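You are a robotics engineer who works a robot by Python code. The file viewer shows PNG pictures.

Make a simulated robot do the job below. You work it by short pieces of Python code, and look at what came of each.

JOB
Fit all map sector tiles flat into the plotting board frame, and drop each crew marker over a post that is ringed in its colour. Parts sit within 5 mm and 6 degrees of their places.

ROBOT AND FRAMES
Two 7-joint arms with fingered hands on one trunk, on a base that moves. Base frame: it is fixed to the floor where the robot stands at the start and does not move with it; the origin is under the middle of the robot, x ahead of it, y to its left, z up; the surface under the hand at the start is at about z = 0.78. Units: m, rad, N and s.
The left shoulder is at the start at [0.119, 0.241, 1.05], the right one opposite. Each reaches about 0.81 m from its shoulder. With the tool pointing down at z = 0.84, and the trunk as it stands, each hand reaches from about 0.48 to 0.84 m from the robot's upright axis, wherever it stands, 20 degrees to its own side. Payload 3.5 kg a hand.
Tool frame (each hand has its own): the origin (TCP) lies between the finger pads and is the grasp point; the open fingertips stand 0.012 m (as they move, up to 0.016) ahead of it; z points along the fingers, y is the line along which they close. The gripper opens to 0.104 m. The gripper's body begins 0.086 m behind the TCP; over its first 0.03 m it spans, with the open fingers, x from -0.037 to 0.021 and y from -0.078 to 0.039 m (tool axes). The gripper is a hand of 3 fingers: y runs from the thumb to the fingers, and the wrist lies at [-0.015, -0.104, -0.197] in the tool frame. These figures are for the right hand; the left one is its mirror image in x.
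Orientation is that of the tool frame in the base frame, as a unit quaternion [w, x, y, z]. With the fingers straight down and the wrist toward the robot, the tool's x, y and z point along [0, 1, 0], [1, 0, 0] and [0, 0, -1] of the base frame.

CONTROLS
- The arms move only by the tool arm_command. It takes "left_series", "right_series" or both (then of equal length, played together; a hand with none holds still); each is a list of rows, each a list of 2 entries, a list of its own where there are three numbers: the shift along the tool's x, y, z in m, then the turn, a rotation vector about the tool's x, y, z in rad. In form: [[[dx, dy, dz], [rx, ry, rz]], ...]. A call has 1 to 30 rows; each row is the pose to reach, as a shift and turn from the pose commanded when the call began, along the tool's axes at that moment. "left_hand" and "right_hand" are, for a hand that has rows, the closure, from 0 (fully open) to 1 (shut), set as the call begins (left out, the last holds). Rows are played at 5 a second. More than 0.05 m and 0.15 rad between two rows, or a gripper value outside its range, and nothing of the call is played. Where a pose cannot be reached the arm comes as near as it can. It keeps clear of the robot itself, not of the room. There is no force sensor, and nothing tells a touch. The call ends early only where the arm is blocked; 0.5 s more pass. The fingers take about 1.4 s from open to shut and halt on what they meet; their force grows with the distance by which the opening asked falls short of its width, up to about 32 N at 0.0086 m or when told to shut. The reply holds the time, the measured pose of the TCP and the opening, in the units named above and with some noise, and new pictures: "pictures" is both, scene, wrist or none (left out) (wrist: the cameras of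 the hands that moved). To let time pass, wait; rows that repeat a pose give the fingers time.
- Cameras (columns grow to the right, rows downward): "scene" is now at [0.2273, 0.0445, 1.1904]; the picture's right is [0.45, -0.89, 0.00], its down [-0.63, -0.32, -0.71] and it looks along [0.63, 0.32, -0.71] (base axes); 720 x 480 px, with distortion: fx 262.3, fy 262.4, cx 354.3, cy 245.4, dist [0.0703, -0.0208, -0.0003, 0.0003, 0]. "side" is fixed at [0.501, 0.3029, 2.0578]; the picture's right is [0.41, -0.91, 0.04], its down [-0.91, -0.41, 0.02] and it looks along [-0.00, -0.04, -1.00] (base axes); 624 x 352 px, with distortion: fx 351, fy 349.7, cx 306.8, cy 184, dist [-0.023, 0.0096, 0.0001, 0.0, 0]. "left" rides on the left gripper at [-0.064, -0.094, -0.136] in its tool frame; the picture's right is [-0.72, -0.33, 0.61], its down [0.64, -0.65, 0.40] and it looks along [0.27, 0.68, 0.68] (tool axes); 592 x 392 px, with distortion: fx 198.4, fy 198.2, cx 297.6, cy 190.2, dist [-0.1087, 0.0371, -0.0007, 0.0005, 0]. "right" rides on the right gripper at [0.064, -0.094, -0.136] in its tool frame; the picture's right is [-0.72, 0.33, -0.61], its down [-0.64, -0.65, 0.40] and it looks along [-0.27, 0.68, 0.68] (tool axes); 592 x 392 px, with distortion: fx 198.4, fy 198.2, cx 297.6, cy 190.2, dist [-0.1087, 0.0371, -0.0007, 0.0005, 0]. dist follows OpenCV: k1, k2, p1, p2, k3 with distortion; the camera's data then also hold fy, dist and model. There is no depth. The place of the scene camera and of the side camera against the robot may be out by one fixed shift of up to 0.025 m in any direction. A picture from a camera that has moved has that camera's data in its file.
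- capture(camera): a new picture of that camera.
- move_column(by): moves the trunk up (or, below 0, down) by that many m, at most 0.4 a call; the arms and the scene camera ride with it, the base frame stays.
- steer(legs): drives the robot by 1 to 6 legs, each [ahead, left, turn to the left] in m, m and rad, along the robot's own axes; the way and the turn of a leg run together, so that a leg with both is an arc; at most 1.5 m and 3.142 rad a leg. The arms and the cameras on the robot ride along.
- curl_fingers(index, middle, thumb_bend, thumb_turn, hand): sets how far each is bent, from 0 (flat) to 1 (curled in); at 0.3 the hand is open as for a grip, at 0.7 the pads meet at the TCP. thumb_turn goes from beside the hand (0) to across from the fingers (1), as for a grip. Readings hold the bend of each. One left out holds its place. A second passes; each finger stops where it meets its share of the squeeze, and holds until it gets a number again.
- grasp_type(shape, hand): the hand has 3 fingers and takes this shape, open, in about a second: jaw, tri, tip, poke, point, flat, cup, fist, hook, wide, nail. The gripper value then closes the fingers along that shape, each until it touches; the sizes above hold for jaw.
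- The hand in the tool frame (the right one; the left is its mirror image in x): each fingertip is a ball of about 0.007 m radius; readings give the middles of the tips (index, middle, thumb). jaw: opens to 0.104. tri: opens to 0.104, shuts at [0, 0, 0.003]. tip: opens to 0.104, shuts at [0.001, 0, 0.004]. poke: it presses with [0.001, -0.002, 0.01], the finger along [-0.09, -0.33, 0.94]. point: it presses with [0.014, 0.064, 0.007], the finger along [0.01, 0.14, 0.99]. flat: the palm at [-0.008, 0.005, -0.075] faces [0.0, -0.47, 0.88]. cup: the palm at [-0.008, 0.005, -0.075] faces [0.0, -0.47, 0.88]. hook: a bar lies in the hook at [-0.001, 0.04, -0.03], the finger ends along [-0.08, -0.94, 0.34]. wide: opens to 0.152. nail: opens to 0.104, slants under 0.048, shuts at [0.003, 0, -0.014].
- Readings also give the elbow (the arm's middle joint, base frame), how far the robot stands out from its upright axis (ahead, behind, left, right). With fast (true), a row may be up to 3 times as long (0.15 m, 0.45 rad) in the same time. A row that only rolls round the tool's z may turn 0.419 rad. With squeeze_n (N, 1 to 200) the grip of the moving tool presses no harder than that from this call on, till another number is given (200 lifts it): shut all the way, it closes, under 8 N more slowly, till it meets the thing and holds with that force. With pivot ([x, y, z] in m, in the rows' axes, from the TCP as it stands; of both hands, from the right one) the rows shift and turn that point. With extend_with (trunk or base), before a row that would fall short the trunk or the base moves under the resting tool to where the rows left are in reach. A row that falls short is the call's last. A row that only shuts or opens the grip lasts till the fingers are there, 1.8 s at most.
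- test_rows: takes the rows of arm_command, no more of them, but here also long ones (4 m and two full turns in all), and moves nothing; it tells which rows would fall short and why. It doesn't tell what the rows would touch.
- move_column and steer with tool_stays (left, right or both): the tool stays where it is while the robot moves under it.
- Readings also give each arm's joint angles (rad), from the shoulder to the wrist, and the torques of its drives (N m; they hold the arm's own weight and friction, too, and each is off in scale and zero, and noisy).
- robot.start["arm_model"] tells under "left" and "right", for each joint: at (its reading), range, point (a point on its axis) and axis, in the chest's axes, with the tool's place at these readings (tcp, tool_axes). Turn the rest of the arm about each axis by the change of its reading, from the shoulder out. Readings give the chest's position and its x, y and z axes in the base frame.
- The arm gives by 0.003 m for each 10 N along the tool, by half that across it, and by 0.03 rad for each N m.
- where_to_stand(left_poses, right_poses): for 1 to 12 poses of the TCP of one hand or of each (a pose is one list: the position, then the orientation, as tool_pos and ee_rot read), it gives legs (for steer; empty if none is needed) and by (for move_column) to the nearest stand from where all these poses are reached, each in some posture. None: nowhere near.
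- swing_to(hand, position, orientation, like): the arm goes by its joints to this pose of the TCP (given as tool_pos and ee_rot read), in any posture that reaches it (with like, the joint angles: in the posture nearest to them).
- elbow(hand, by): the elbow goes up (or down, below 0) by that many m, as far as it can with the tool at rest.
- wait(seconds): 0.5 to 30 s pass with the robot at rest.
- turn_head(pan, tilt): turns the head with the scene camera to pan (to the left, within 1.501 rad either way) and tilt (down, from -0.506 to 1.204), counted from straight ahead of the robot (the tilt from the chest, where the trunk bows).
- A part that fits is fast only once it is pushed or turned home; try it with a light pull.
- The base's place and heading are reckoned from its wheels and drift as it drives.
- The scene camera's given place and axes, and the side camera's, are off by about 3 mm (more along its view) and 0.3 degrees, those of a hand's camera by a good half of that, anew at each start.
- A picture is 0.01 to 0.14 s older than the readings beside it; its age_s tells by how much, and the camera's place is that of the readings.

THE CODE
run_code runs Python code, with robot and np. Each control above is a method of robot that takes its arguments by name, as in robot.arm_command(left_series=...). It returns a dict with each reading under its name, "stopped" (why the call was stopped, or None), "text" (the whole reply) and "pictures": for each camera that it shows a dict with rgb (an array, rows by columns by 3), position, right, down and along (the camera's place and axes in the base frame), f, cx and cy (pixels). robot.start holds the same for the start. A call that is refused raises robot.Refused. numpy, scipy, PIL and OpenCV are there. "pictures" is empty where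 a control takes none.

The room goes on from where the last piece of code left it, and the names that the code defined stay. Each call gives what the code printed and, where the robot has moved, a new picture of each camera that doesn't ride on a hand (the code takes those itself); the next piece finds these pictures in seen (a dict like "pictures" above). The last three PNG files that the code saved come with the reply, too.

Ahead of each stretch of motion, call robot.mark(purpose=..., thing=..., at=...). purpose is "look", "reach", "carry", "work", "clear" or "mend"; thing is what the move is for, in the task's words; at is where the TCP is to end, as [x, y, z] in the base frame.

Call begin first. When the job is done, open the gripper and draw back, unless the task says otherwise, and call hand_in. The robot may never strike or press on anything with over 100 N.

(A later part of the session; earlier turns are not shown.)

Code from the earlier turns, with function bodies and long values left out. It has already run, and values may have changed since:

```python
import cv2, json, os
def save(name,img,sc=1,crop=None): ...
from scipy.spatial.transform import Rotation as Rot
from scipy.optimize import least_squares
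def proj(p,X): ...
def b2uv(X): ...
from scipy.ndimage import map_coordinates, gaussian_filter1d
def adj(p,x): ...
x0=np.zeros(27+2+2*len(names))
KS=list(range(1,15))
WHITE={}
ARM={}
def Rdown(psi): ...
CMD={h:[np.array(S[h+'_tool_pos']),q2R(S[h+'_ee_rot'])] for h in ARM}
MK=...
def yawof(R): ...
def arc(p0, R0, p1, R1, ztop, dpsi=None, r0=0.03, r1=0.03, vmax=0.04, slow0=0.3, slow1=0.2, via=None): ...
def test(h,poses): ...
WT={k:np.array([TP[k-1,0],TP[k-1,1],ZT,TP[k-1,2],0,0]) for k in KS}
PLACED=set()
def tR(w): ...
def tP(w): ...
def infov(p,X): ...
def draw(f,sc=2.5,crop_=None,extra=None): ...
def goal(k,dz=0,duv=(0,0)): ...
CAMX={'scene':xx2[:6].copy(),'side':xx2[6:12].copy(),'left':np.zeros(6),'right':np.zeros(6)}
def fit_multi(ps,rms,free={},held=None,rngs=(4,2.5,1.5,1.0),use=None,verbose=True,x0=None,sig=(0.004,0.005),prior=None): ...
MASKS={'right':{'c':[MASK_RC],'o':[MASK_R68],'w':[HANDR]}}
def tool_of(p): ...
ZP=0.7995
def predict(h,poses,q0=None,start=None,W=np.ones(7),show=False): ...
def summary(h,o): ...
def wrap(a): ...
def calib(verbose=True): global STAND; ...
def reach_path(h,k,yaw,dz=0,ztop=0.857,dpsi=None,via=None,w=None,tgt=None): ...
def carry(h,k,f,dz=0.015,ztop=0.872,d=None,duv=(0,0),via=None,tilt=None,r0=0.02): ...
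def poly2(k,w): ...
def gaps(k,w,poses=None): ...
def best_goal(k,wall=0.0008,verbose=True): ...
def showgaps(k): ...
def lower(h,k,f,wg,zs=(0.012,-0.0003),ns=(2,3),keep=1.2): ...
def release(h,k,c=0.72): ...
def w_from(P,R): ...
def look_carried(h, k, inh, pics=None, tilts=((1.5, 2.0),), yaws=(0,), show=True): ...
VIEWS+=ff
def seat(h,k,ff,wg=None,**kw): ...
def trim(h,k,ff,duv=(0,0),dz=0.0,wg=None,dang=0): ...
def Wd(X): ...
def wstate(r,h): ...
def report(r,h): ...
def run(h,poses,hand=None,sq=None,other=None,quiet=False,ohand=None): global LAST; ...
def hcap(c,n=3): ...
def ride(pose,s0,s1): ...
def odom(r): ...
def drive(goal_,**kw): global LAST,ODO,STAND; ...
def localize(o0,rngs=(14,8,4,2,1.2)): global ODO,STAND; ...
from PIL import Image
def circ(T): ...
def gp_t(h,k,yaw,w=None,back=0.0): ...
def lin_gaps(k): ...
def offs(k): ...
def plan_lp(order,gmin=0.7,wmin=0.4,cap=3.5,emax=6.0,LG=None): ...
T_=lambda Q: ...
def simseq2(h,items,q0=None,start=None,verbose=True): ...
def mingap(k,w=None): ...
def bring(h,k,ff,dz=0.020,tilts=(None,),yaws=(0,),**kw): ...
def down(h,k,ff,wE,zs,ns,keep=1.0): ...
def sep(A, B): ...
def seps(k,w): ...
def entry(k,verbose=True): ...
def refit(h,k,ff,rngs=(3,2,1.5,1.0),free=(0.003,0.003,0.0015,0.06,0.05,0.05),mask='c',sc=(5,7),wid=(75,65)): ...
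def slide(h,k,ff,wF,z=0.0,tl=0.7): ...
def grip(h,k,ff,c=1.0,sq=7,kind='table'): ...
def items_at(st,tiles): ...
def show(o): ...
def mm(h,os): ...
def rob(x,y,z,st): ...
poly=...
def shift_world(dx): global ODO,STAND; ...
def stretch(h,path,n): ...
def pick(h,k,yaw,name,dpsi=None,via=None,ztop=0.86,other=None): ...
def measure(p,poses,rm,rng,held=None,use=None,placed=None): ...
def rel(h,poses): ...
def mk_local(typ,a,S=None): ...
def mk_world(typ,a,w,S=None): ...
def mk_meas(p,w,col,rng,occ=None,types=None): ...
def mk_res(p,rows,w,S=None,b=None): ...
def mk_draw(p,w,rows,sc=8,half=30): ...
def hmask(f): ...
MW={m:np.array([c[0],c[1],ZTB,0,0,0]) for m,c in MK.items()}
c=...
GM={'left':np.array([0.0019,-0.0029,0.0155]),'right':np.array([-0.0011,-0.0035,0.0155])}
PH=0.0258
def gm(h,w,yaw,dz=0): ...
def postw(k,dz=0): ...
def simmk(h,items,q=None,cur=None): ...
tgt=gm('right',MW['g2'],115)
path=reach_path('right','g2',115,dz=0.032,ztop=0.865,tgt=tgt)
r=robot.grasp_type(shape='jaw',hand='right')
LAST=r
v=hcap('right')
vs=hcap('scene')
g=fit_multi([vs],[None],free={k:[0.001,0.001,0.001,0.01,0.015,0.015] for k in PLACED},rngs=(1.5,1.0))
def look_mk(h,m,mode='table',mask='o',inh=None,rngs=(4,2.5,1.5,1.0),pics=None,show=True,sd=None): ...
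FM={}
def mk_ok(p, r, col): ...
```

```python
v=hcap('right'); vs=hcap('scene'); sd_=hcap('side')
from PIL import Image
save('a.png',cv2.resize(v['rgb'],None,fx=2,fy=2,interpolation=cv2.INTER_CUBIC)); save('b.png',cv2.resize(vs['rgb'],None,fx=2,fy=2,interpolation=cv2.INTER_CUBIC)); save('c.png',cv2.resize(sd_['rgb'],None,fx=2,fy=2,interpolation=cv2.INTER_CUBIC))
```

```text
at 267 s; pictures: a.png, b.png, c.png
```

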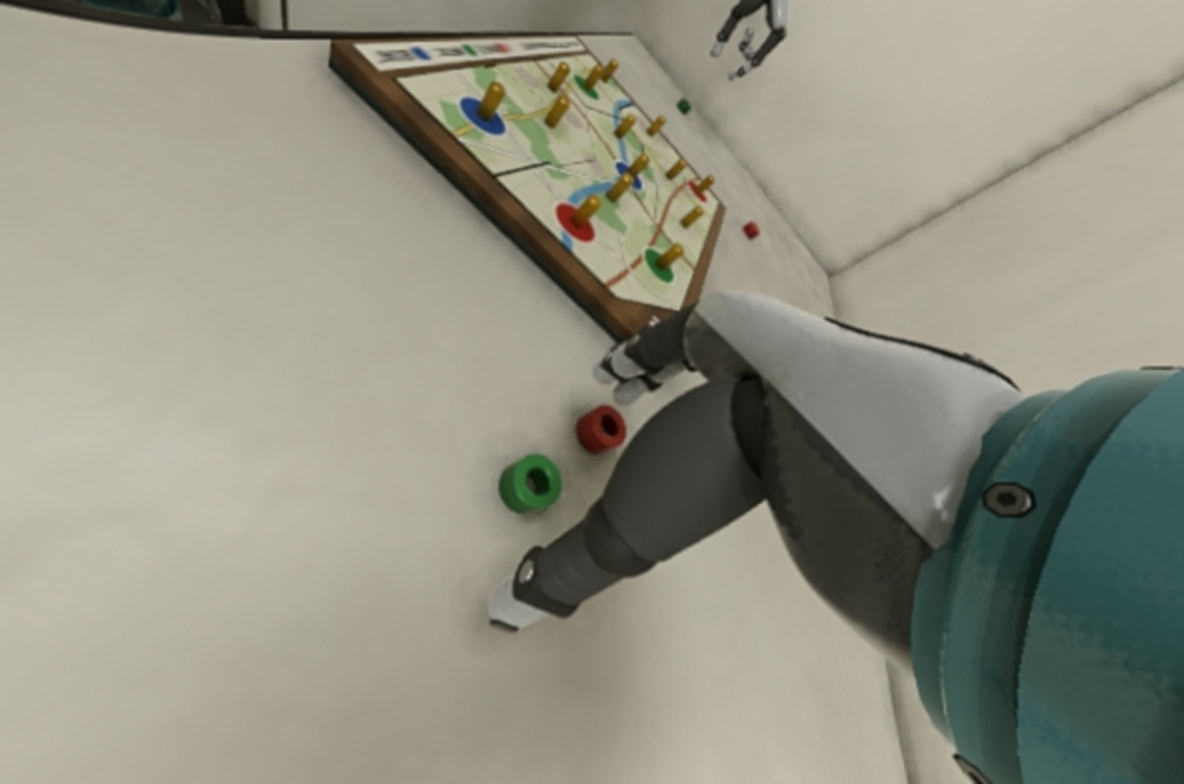

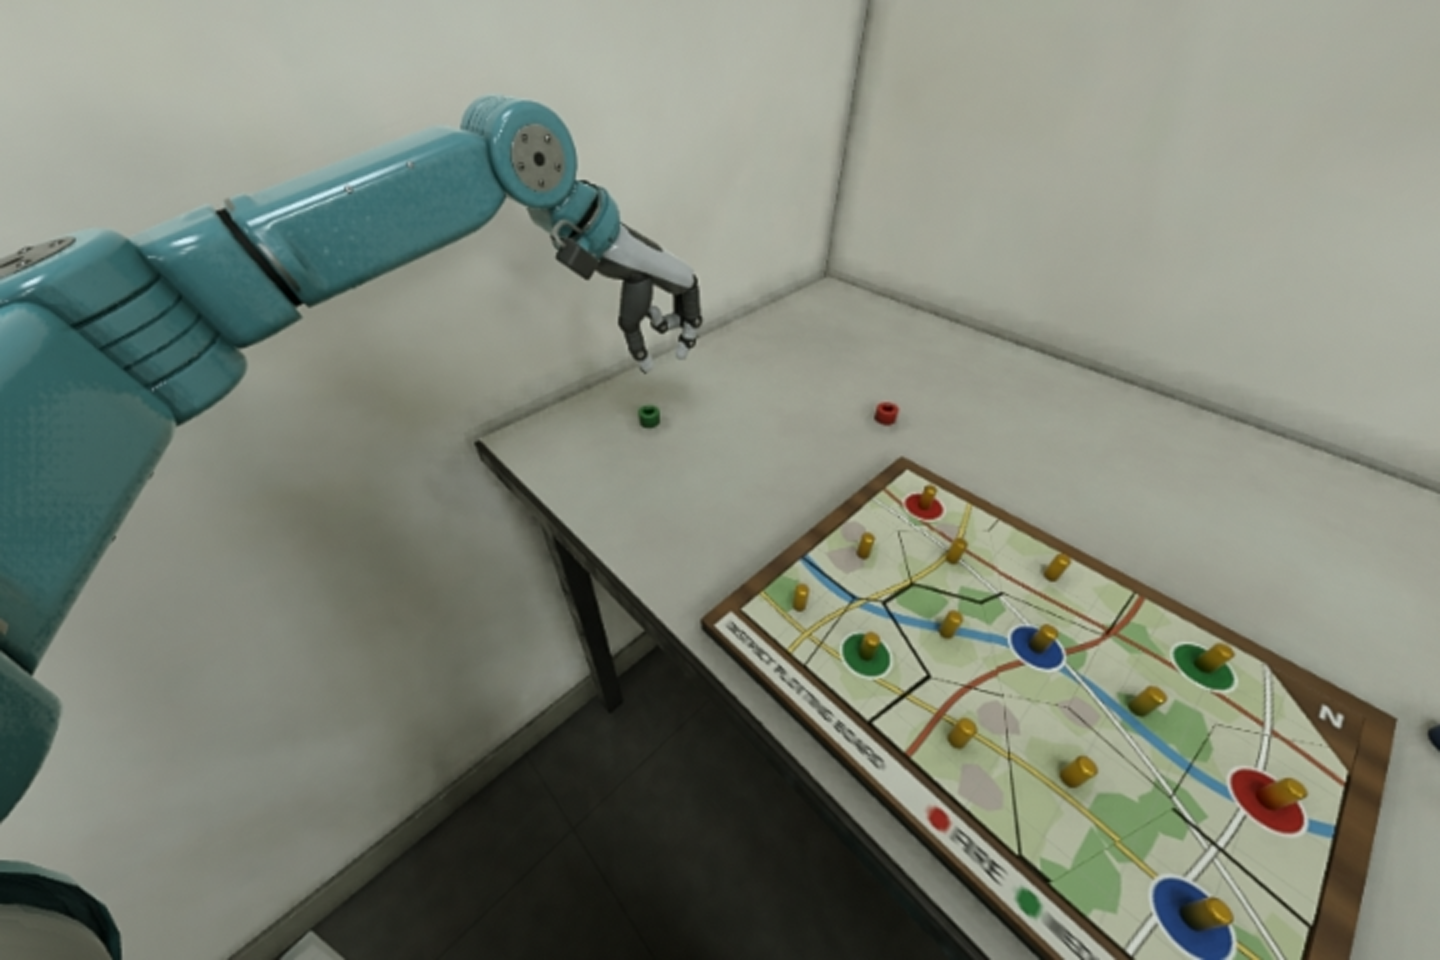

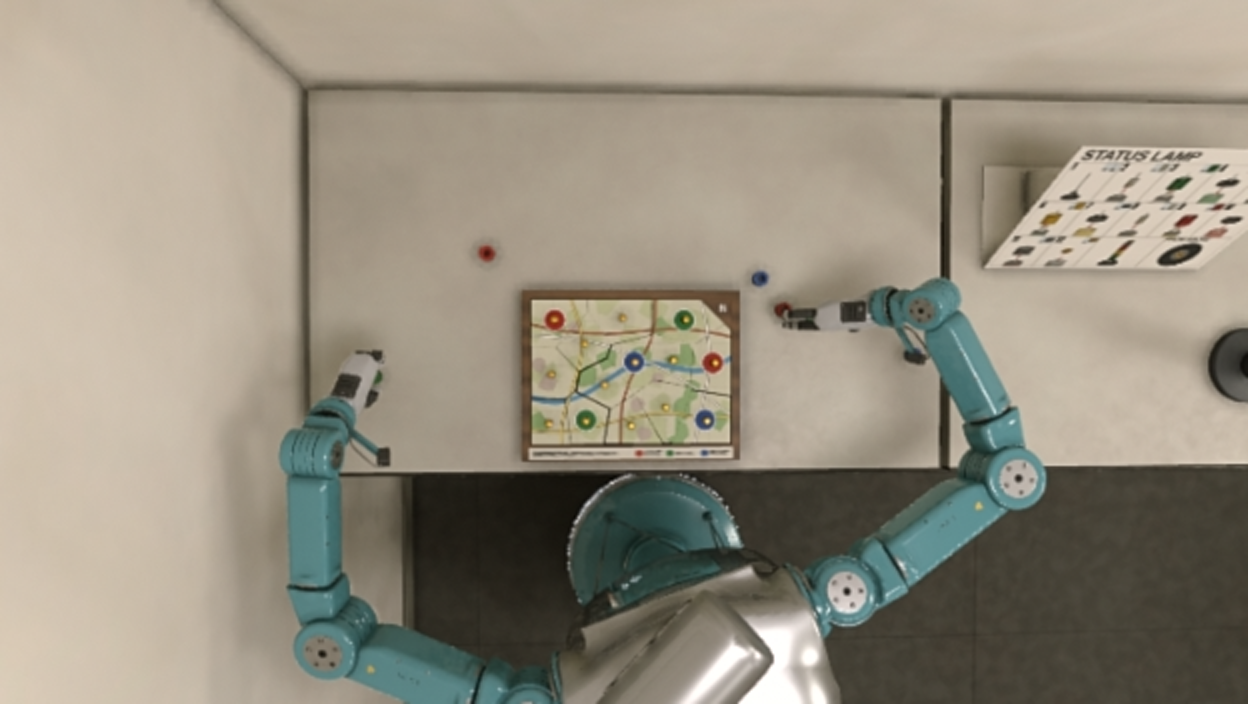

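```python
h='right'
mf=look_mk(h,'g2','table',mask='jw',show=False)
p,R=CMD[h]; d=mf['t']-GM[h]; d[2]=0.0305
p1=p+R@d
print(d*1000)
s=np.array([0.1,0.27,0.5,0.74,0.92,1.0]); sx=np.array([0.3,0.6,0.85,1,1,1])
path=[(p+R@(d*[a,a,b]),R) for a,b in zip(sx,s)]
robot.mark(purpose='reach',thing='green crew marker',at=list(map(float,(LAST['right_tool_pos']+np.array([0,0,-0.03])))))
r=run(h,path,hand=0.58)
print(r['right_fingertips'],r['right_finger_gap'])
mf=look_mk(h,'g2','table',mask='o')
save('b.png',mf['pics'][0]['rgb'],2)
```

```text
g2 refs 116 cam [0.4 4.8 2. ] n [29] med [np.float64(0.57)] upd [ 0.1 -0.1  0.3] tilt [-0.  0.] sd [0.22 0.16 0.41 0.17 0.17] in tool [ 2.84 -5.33 45.22] [-0.2 -0.2]
[ 3.9374 -1.8268 30.5   ]
right t 269.1 stop None err mm [3.1 3.  0. ] deg [-0.09 -0.14  0.5 ] gap 0.0426 elbow uvz [0.558 0.39  1.034] q [1.489, 1.436, -1.34, 1.564, 2.14, -1.194, -1.274]
[[0.0059, 0.0261, 0.0033], [-0.0112, 0.0282, 0.003], [0.0002, -0.028, 0.0028]] 0.0426
g2 refs 100 cam [0.2 2.4 2.9] n [24] med [np.float64(0.69)] upd [ 0.   0.  -0.2] tilt [ 0. -0.] sd [0.24 0.18 0.37 0.17 0.17] in tool [-0.91 -3.6  15.59] [-0.1 -0.2]
at 269 s; pictures: scene, side, a.png, b.png
```

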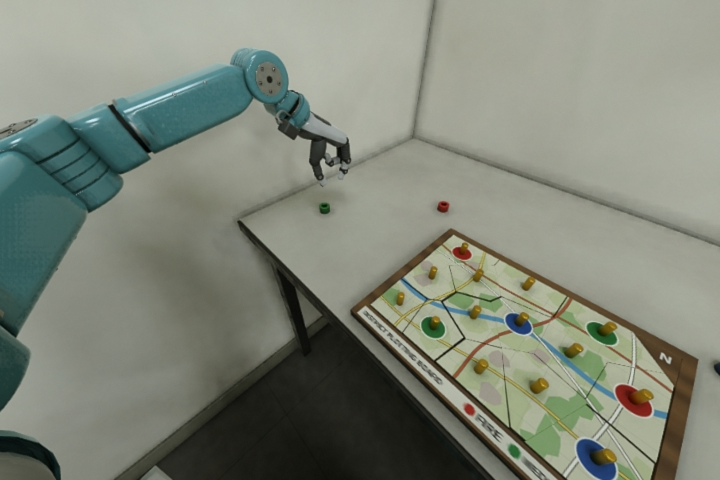

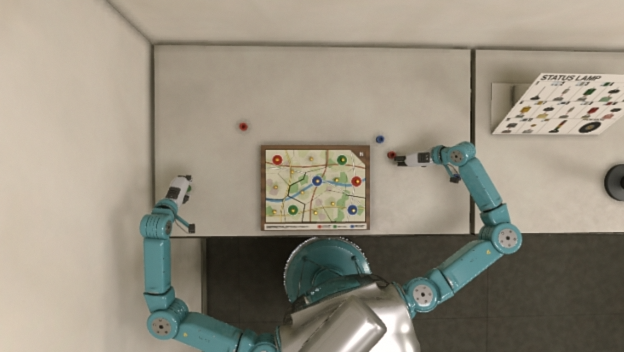

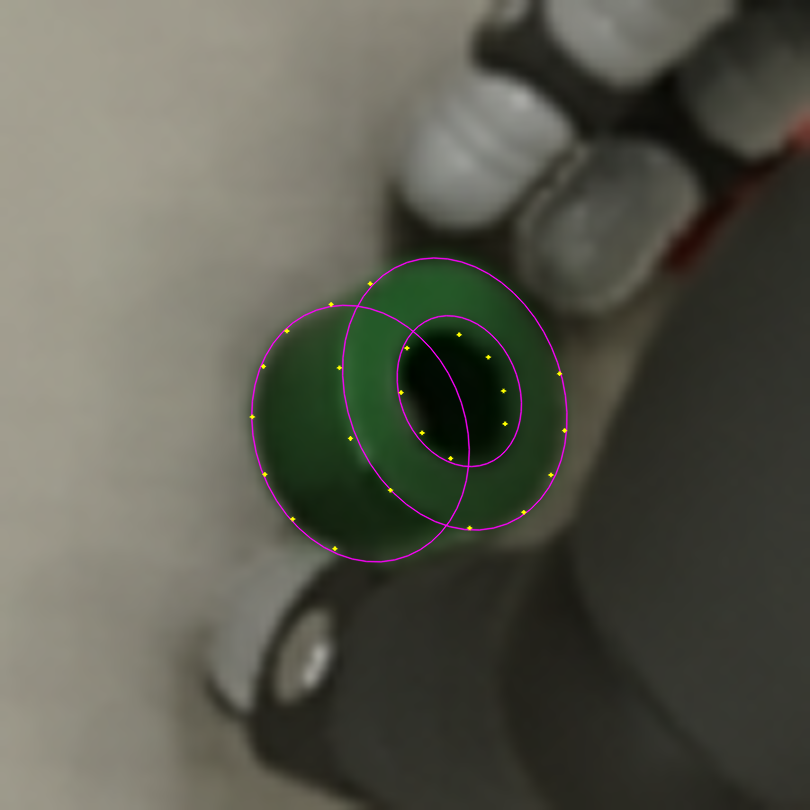

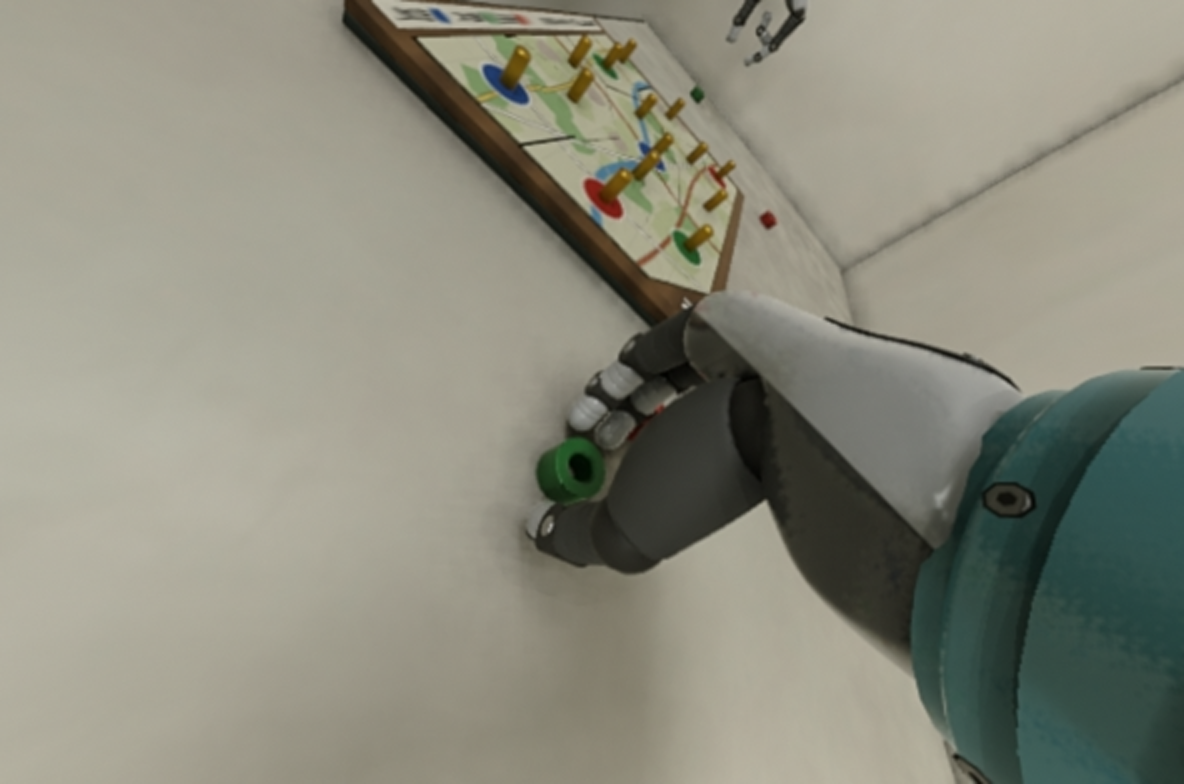

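```python
r=run(h,[tuple(CMD[h])],hand=1.0,sq=8)
print(r['right_fingertips'],r['right_finger_gap'])
mf=look_mk(h,'g2','held',mask='c',inh=(mf['t'],mf['Rin']))
save('b.png',mf['pics'][0]['rgb'],2)
```

```text
right t 270.8 stop None err mm [3.1 3.2 0.4] deg [-0.09 -0.14  0.5 ] gap 0.0197 elbow uvz [0.558 0.39  1.034] q [1.489, 1.436, -1.34, 1.564, 2.14, -1.194, -1.274]
[[0.0063, 0.0161, 0.0041], [-0.0107, 0.0156, 0.0042], [0.0, -0.0189, 0.0025]] 0.0197
g2 refs 101 cam [0.3 2.5 3. ] n [18] med [np.float64(0.49)] upd [ 2.3 -0.1  0.3] tilt [ 0.1 -1. ] sd [0.58 0.29 0.67 0.73 0.88] in tool [-0.73 -5.85 15.33] [-0.1  0.9]
at 271 s; pictures: scene, side, a.png, b.png
```

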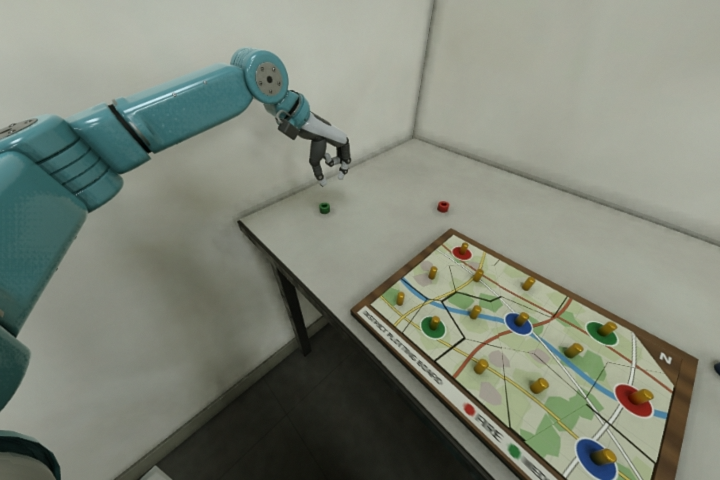

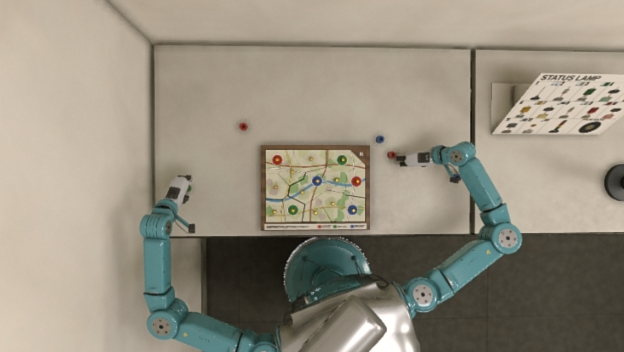

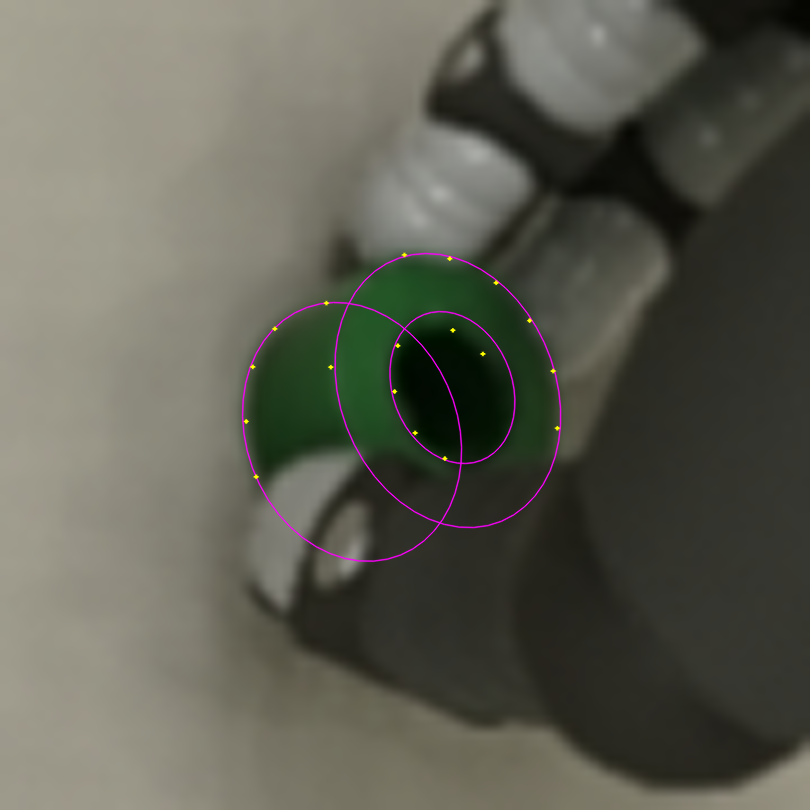

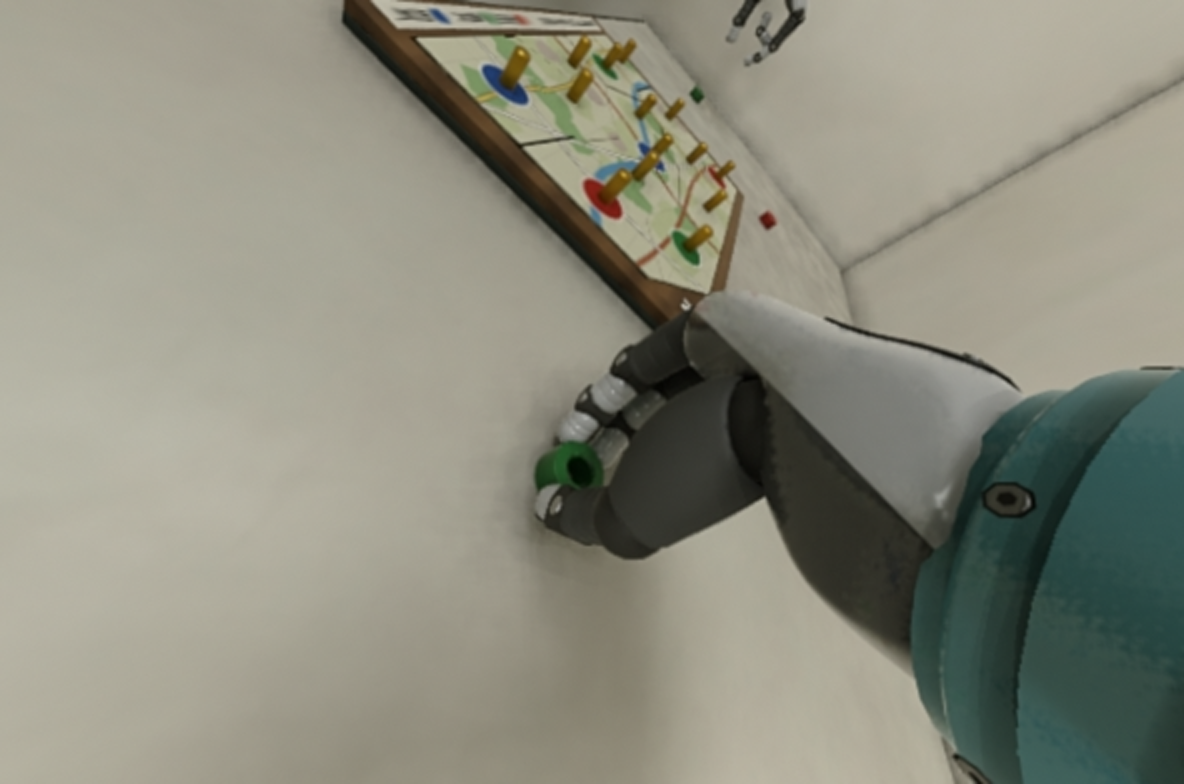

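```python
print(PH, MASKS['right']['c'].shape, MASKS['right']['c'].dtype, MASKS['right']['c'].max())
p_=mf['ps'][0]; c=proj(p_,tP(mf['w'])+[0,0,0.009]).round().astype(int); x0,y0=c-45
poly=np.array([(240,505),(285,455),(350,445),(400,445),(470,462),(570,450),(595,350),(700,200),(810,100),(810,810),(240,810)])/9+[x0,y0]-0.45
fm=np.zeros(p_['rgb'].shape[:2],np.uint8); cv2.fillPoly(fm,[(poly*16).round().astype(np.int32)],1,cv2.LINE_8,4); FM[('right','held')]=fm
mh=MASKS['right']['c'].copy().astype(np.uint8); cv2.circle(mh,tuple(map(int,c)),22,1,-1); 
poly=np.array([(528,470),(555,415),(580,385),(612,345),(690,298),(760,300),(760,520),(640,565),(590,555),(530,525)])/2
cv2.fillPoly(mh,[poly.round().astype(np.int32)],1); MASKS['right']['m']=mh.astype(MASKS['right']['c'].dtype)
mo=MASKS['right']['o'].copy().astype(np.uint8)
poly=np.array([(562,425),(580,380),(618,338),(690,298),(760,300),(760,520),(640,580),(575,572),(520,535),(528,500)])/2
cv2.fillPoly(mo,[poly.round().astype(np.int32)],1); MASKS['right']['mo']=mo.astype(MASKS['right']['c'].dtype)
mf=look_mk(h,'g2','held',mask='m',inh=(mf['t'],mf['Rin']),show=False)
calib(False)
def mcarry(h,m,k,yaw,t,dz=0.005,ztop=0.865,via=None):
    R=Rdown(np.radians(yaw)); return reach_path(h,k,yaw,ztop=ztop,via=via,tgt=(tP(postw(k,PH+dz))-R@t,R))
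path=mcarry(h,'g2',9,115,mf['t'])
for p,R in path: print((b2uv(p)*1000).round(0),round(p[2],4),end=' | ')
print(WT[9])
```

```text
Traceback (most recent call last):
  File "code173", line 1, in <module>
    print(PH, MASKS['right']['c'].shape, MASKS['right']['c'].dtype, MASKS['right']['c'].max())
              ^^^^^^^^^^^^^^^^^^^^^^^^^
AttributeError: 'list' object has no attribute 'shape'
at 271 s; pictures: none, as the robot has not moved
```

```python
p_=mf['ps'][0]; c=proj(p_,tP(mf['w'])+[0,0,0.009]).round().astype(int); x0,y0=c-45
poly=np.array([(240,505),(285,455),(350,445),(400,445),(470,462),(570,450),(595,350),(700,200),(810,100),(810,810),(240,810)])/9+[x0,y0]-0.45
fm=np.zeros(p_['rgb'].shape[:2],np.uint8); cv2.fillPoly(fm,[(poly*16).round().astype(np.int32)],1,cv2.LINE_8,4); FM[('right','held')]=fm
MASKS['right']['m']=[[(591,165),(501,178),(366,138),(339,152),(304,174),(288,193),(276,210),(263,228),(262,258),(289,277),(319,284),(360,262),(385,256),(441,335),(466,392),(591,392)]]
MASKS['right']['mo']=[[(591,165),(501,178),(366,138),(339,150),(306,168),(288,188),(279,205),(279,216),(300,230),(300,248),(266,248),(258,266),(286,287),(320,291),(360,262),(385,256),(441,335),(466,392),(591,392)]]
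for k_ in('m','mo'): MASKS['left'][k_]=[[(595-x,y) for x,y in MASKS['right'][k_][0]]]
mf=look_mk(h,'g2','held',mask='m',inh=(mf['t'],mf['Rin']),show=False)
calib(False)
def mcarry(h,m,k,yaw,t,dz=0.005,ztop=0.865,via=None):
    R=Rdown(np.radians(yaw)); return reach_path(h,k,yaw,ztop=ztop,via=via,tgt=(tP(postw(k,PH+dz))-R@t,R))
path=mcarry(h,'g2',9,115,mf['t'])
for p,R in path: print((b2uv(p)*1000).round(0),round(p[2],4),end=' | ')
print(WT[9])
```

```text
g2 refs 102 cam [0.3 2.5 3. ] n [18] med [np.float64(0.49)] upd [-0.1  0.1 -0.1] tilt [ 0.6 -1.3] sd [0.49 0.28 0.59 0.95 0.94] in tool [-0.87 -5.77 15.47] [0.4 1.1]
reach 9 11 corr [-1.2  4.   1.1] margin 0.69 (j6 row 2/11) q4min 1.59 |q6|min 1.11 q2max 1.46 elbow z 1.019..1.019 u 0.44..0.56 wrist u 0.22 qend [ 1.67  0.92 -1.34  1.65  1.8  -1.11 -0.58]
[356. 627.] 0.814 | [356. 627.] 0.8394 | [336. 627.] 0.861 | [298. 628.] 0.8646 | [260. 630.] 0.865 | [221. 631.] 0.865 | [184. 632.] 0.865 | [152. 633.] 0.8637 | [128. 634.] 0.8604 | [113. 634.] 0.8536 | [111. 634.] 0.8447 | [ 0.1128  0.6357  0.7995 -0.0003  0.      0.    ]
at 271 s; pictures: none, as the robot has not moved
```

```python
def atb(path):
    # where the TCP is to end, in the robot's base frame readings
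    h_=h; d=np.array(LAST[h_+'_tool_pos'])-0; return d
def toB(h,p):
    # shift from my world frame to the robot's reckoned base frame (small)
    return [float(round(x,4)) for x in (np.array(p)+np.array(LAST[h+'_tool_pos'])-wstate(LAST,h)[0])]
robot.mark(purpose='carry',thing='green crew marker',at=toB(h,path[-1][0]))
r=run(h,path)
def mrep(mf,k):
    d=mf['w'][:3]-postw(k,PH)[:3]; print('marker bottom - post top (u,v,z) mm',(d*1000).round(2),'tilt',np.degrees(mf['w'][4:]).round(1)); return d
mf=look_mk(h,'g2','held',mask='m',inh=(mf['t'],mf['Rin'])); d=mrep(mf,9)
save('b.png',mf['pics'][0]['rgb'],2)
```

```text
right t 273.4 stop None err mm [1.7 2.7 1.1] deg [-0.09 -0.14  0.5 ] gap 0.0207 elbow uvz [0.444 0.496 1.032] q [1.754, 0.922, -1.447, 1.641, 1.861, -1.072, -0.606]
g2 refs 300 cam [0.1 3.8 0.9] n [15, 25] med [np.float64(0.63), np.float64(0.57)] upd [-0.3  0.8 -0.9] tilt [ 1.1 -3.2] sd [0.17 0.17 0.12 0.57 0.83] in tool [-1.68 -5.52 16.39] [1.1 3.1]
marker bottom - post top (u,v,z) mm [-0.7   3.95  4.57] tilt [ 1.1 -3.2]
at 273 s; pictures: scene, side, a.png, b.png
```

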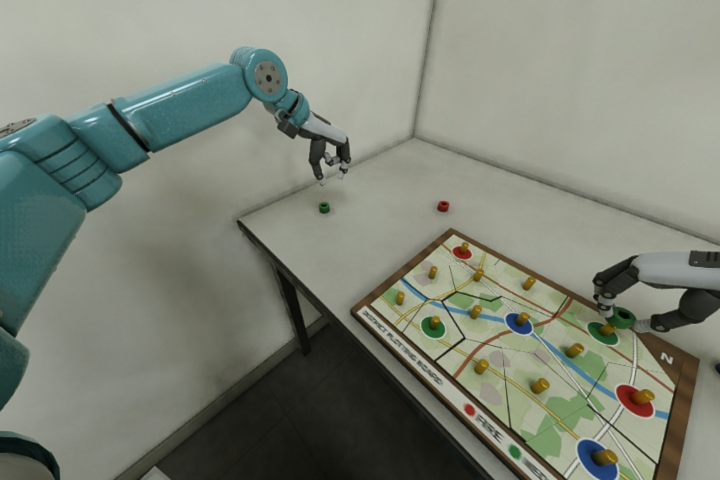

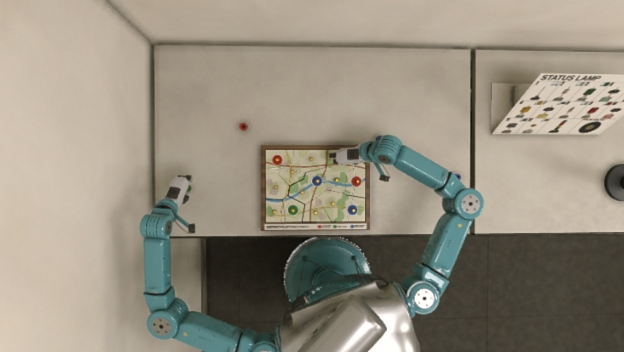

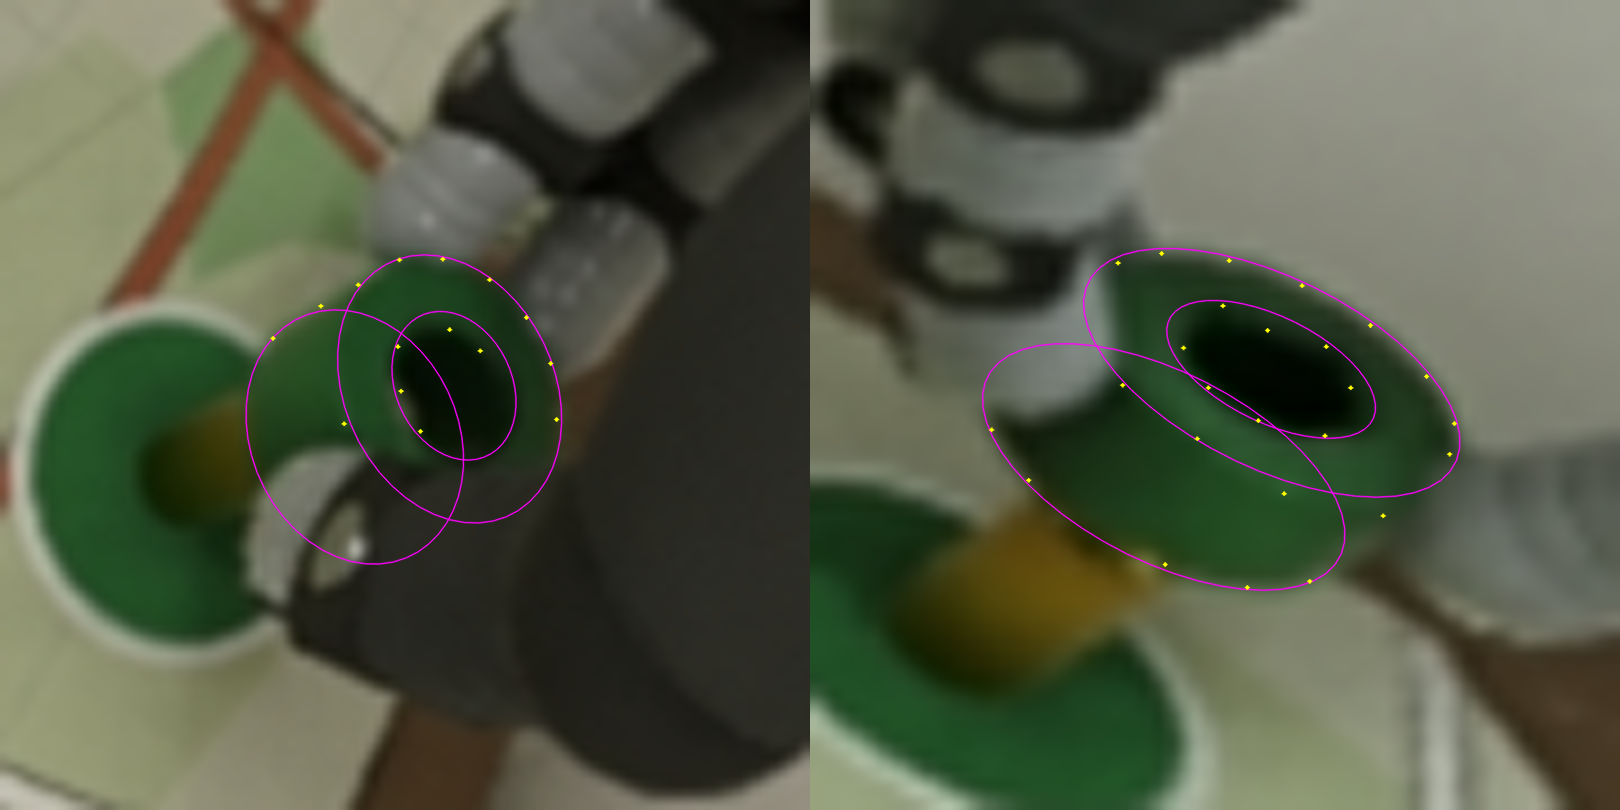

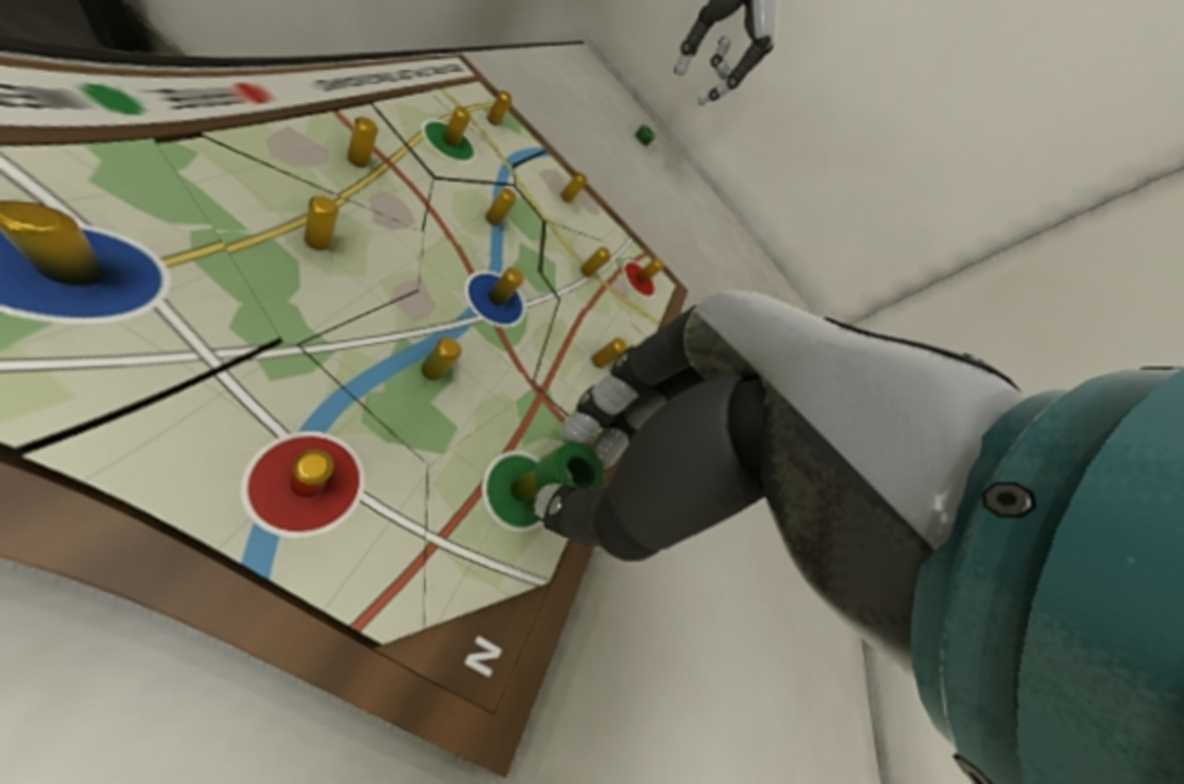

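```python
def postchk(h,k,mf,mask='m',upd=True):
    g=fit_multi(list(mf['pics']),[MASKS[h][mask],None],free={k:[0.001,0.001,0.0001,0.01,0.001,0.001]},rngs=(2,1.2,1.0),verbose=False,sig=(0.003,0.004))
    w=g[0]['poses'][k]; print('post',k,'shift',((w-WT[k])[:3]*1000).round(2),'sd',(g[0]['sd'][:2]*1000).round(2),'n',[sum(r[0]==k for r in x['rows']) for x in g])
    if upd: WT[k]=w
    return g
g=postchk(h,9,mf,upd=False)
def drawpost(p,k,w,sc,half,rows=()):
    im=mk_draw(p,w,rows,sc,half); c=proj(p,tP(w)+[0,0,0.009]).round().astype(int); x0,y0=max(0,c[0]-half),max(0,c[1]-half)
    T=lambda uv:(((uv-[x0,y0]+0.5)*sc-0.5)*16).round().astype(np.int32); a=np.linspace(0,2*np.pi,50); P=tP(postw(k))
    for z,r_ in((0,0.0055),(PH-0.0014,0.0055)): cv2.polylines(im,[T(proj(p,P+np.c_[r_*np.cos(a),r_*np.sin(a),z+0*a]))],True,(0,255,255),1,cv2.LINE_AA,4)
    return im
save('a.png',np.hstack([drawpost(mf['ps'][0],9,mf['w'],9,45),drawpost(mf['ps'][1],9,mf['w'],13,31)[:806].repeat(1,0)[np.r_[0:806,805,805,805,805]]]))
m2=look_mk(h,'g2','held',mask='m',inh=(np.array([-0.00087,-0.00577,0.01547]),Rot.from_rotvec([0,0,0]).as_matrix()@mf['Rin']),pics=mf['pics'],show=False,sd=[0.0006,0.0006,0.0006,1e-5,0.02,0.02]); mrep(m2,9)
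```

```text
post 9 shift [ 0.06 -0.43  0.17] sd [0.07 0.08] n [18, 22]
g2 refs 300 cam [0.1 3.8 0.9] n [15, 25] med [np.float64(0.68), np.float64(0.55)] upd [-0.2  0.8 -0.9] tilt [ 1.1 -3.4] sd [0.14 0.16 0.12 0.52 0.66] in tool [-1.65 -5.56 16.36] [1.  3.2]
marker bottom - post top (u,v,z) mm [-0.66  3.91  4.59] tilt [ 1.1 -3.4]
at 273 s; pictures: a.png
```

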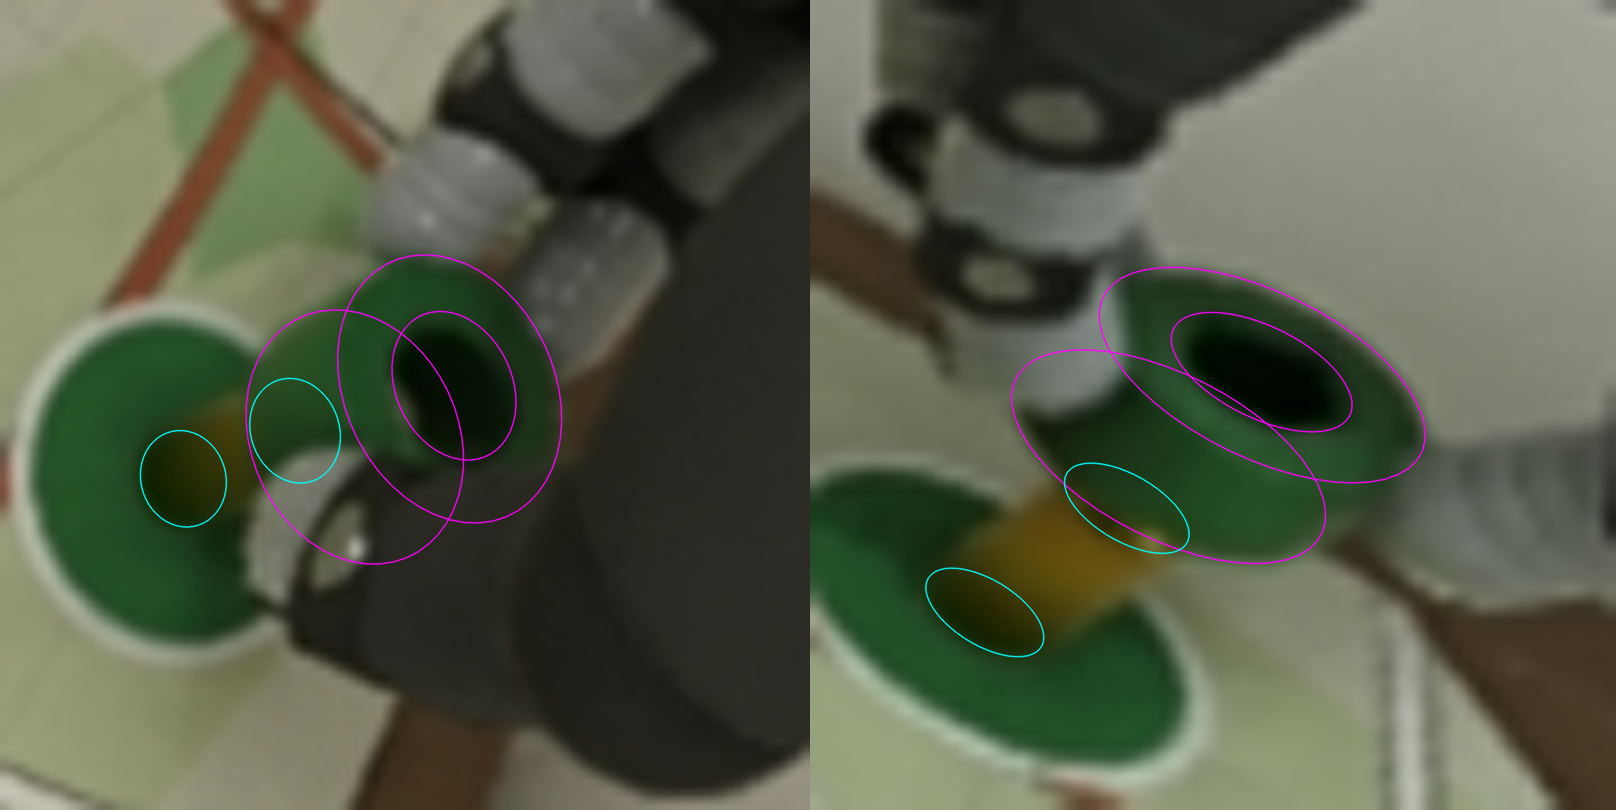

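```python
WT[9][:2]=g[0]['poses'][9][:2]
def mins(h,mf,k,depth=0.003,extra=(0,0)):
    p,R=CMD[h]; w=mf['w'].copy(); w[:2]+=extra; d=tP(postw(k,PH-depth))-tP(w); lat=np.hypot(*d[:2]); gapz=-d[2]-depth
    f=[(0.5,0.1),(0.9,0.25),(1,0.45),(1,0.7),(1,0.9),(1,1)] if lat>0.002 else [(0.7,0.15),(1,0.4),(1,0.7),(1,0.9),(1,1)]
    print('move',(d*1000).round(1)); return [(p+d*[a,a,b],R) for a,b in f]
path=mins(h,mf,9,extra=(-0.0002,-0.0002))
robot.mark(purpose='carry',thing='green crew marker',at=toB(h,path[-1][0]-[0,0,0.021]))
r=run(h,path)
mf=look_mk(h,'g2','held',mask='m',inh=(mf['t'],mf['Rin'])); d=mrep(mf,9)
```

```text
move [-3.4 -2.6 -7.6]
right t 275.1 stop None err mm [1.2 2.8 1.3] deg [-0.07 -0.25  0.5 ] gap 0.0197 elbow uvz [0.447 0.494 1.03 ] q [1.737, 0.932, -1.452, 1.667, 1.843, -1.049, -0.593]
g2 refs 296 cam [-0.6  3.   1. ] n [16, 22] med [np.float64(0.72), np.float64(0.48)] upd [0.3 1.3 0.7] tilt [ 4.8 -2.6] sd [0.17 0.16 0.13 0.65 0.78] in tool [-3.   -5.88 15.7 ] [4.6 2.6]
marker bottom - post top (u,v,z) mm [-0.65  0.15 -2.65] tilt [ 4.8 -2.6]
at 275 s; pictures: scene, side, a.png
```

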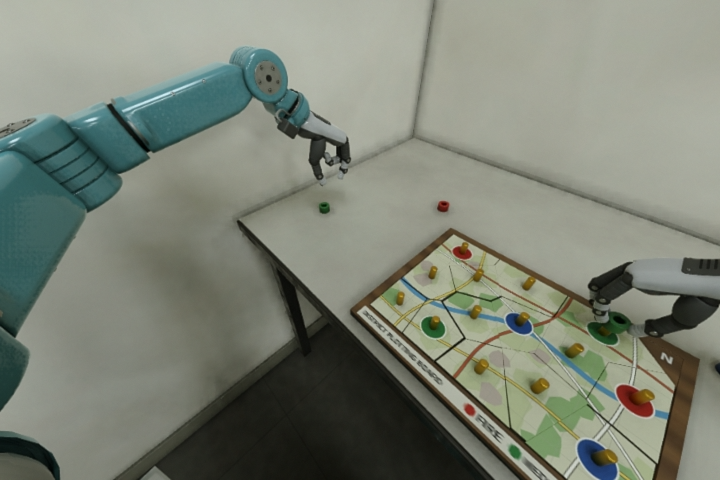

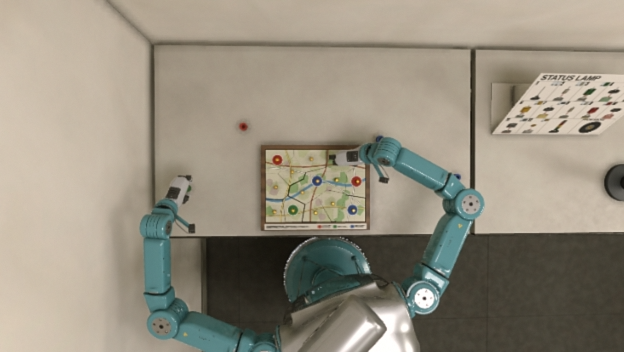

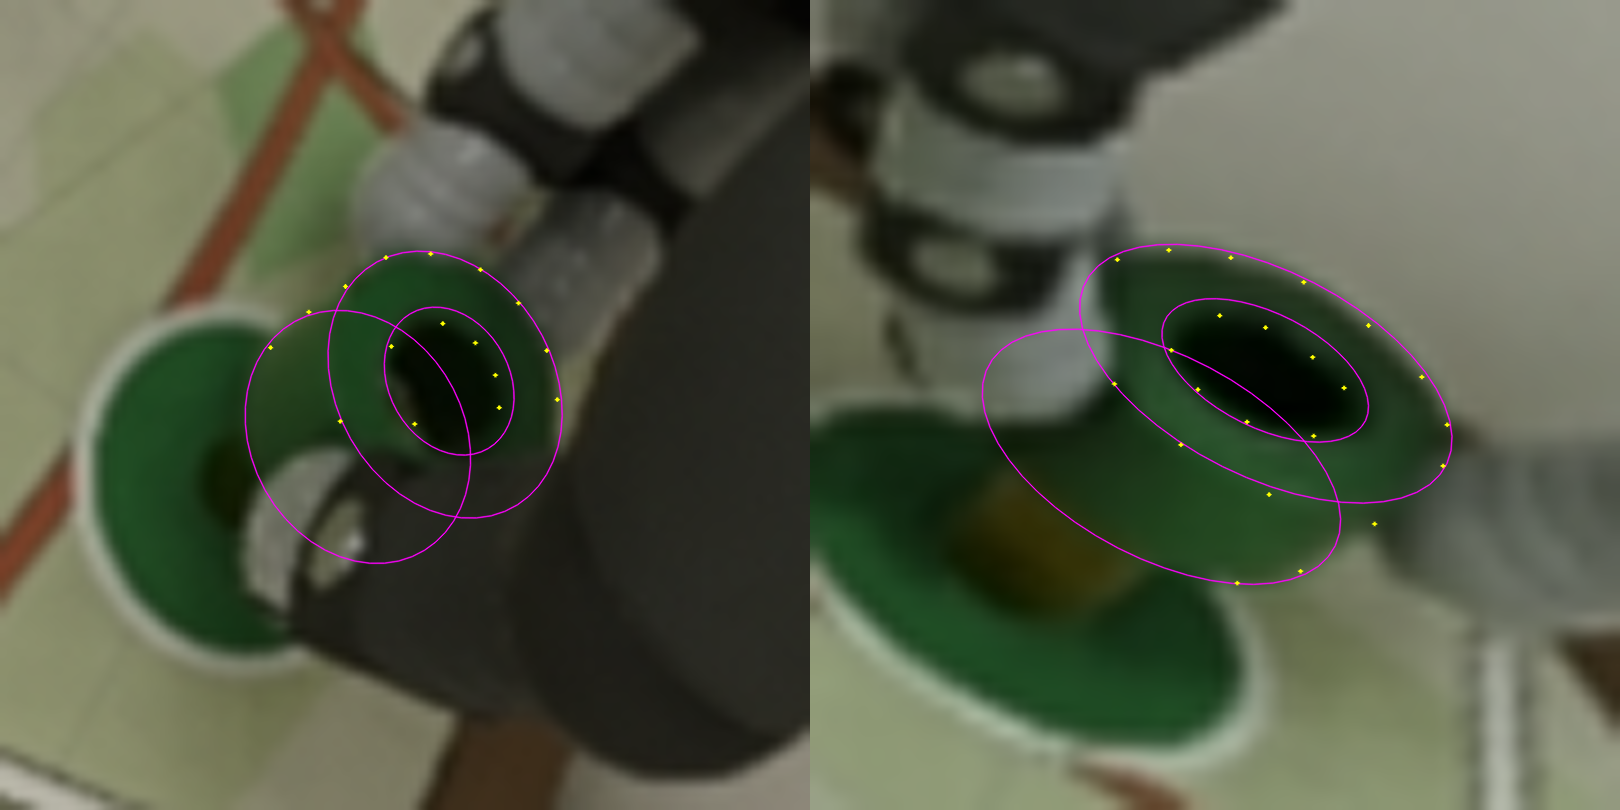

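```python
def mdown(h,mf,k,left=0.002,gain=1.0):
    p,R=CMD[h]; c=tP(mf['w'])+tR(mf['w'])@[0,0,0.012]; d=tP(postw(k,left+0.012))-c; d[:2]*=gain
    print('move',(d*1000).round(1)); return [(p+d*[a,a,b],R) for a,b in [(0.6,0.08),(1,0.25),(1,0.5),(1,0.75),(1,0.93),(1,1)]]
path=mdown(h,mf,9)
r=run(h,path)
mf=look_mk(h,'g2','held',mask='m',inh=(mf['t'],mf['Rin'])); d=mrep(mf,9); print('above tile',(mf['w'][2]-ZP)*1000)
```

```text
move [  1.3  -0.7 -21.1]
right t 276.7 stop None err mm [ 2.6  1.6 -0.7] deg [-0.09 -0.14  0.5 ] gap 0.0191 elbow uvz [0.45  0.489 1.02 ] q [1.689, 0.932, -1.457, 1.656, 1.827, -1.012, -0.625]
g2 refs 267 cam [-0.6  3.1  1.3] n [10, 15] med [np.float64(0.51), np.float64(0.29)] upd [-0.4 -1.4 -0.3] tilt [ 2.5 -0.4] sd [0.2  0.25 0.15 0.76 0.73] in tool [-1.59 -5.44 15.95] [2.4 0.4]
marker bottom - post top (u,v,z) mm [  1.06  -0.03 -25.59] tilt [ 2.5 -0.4]
above tile 0.21005269971696716
at 277 s; pictures: scene, side, a.png
```

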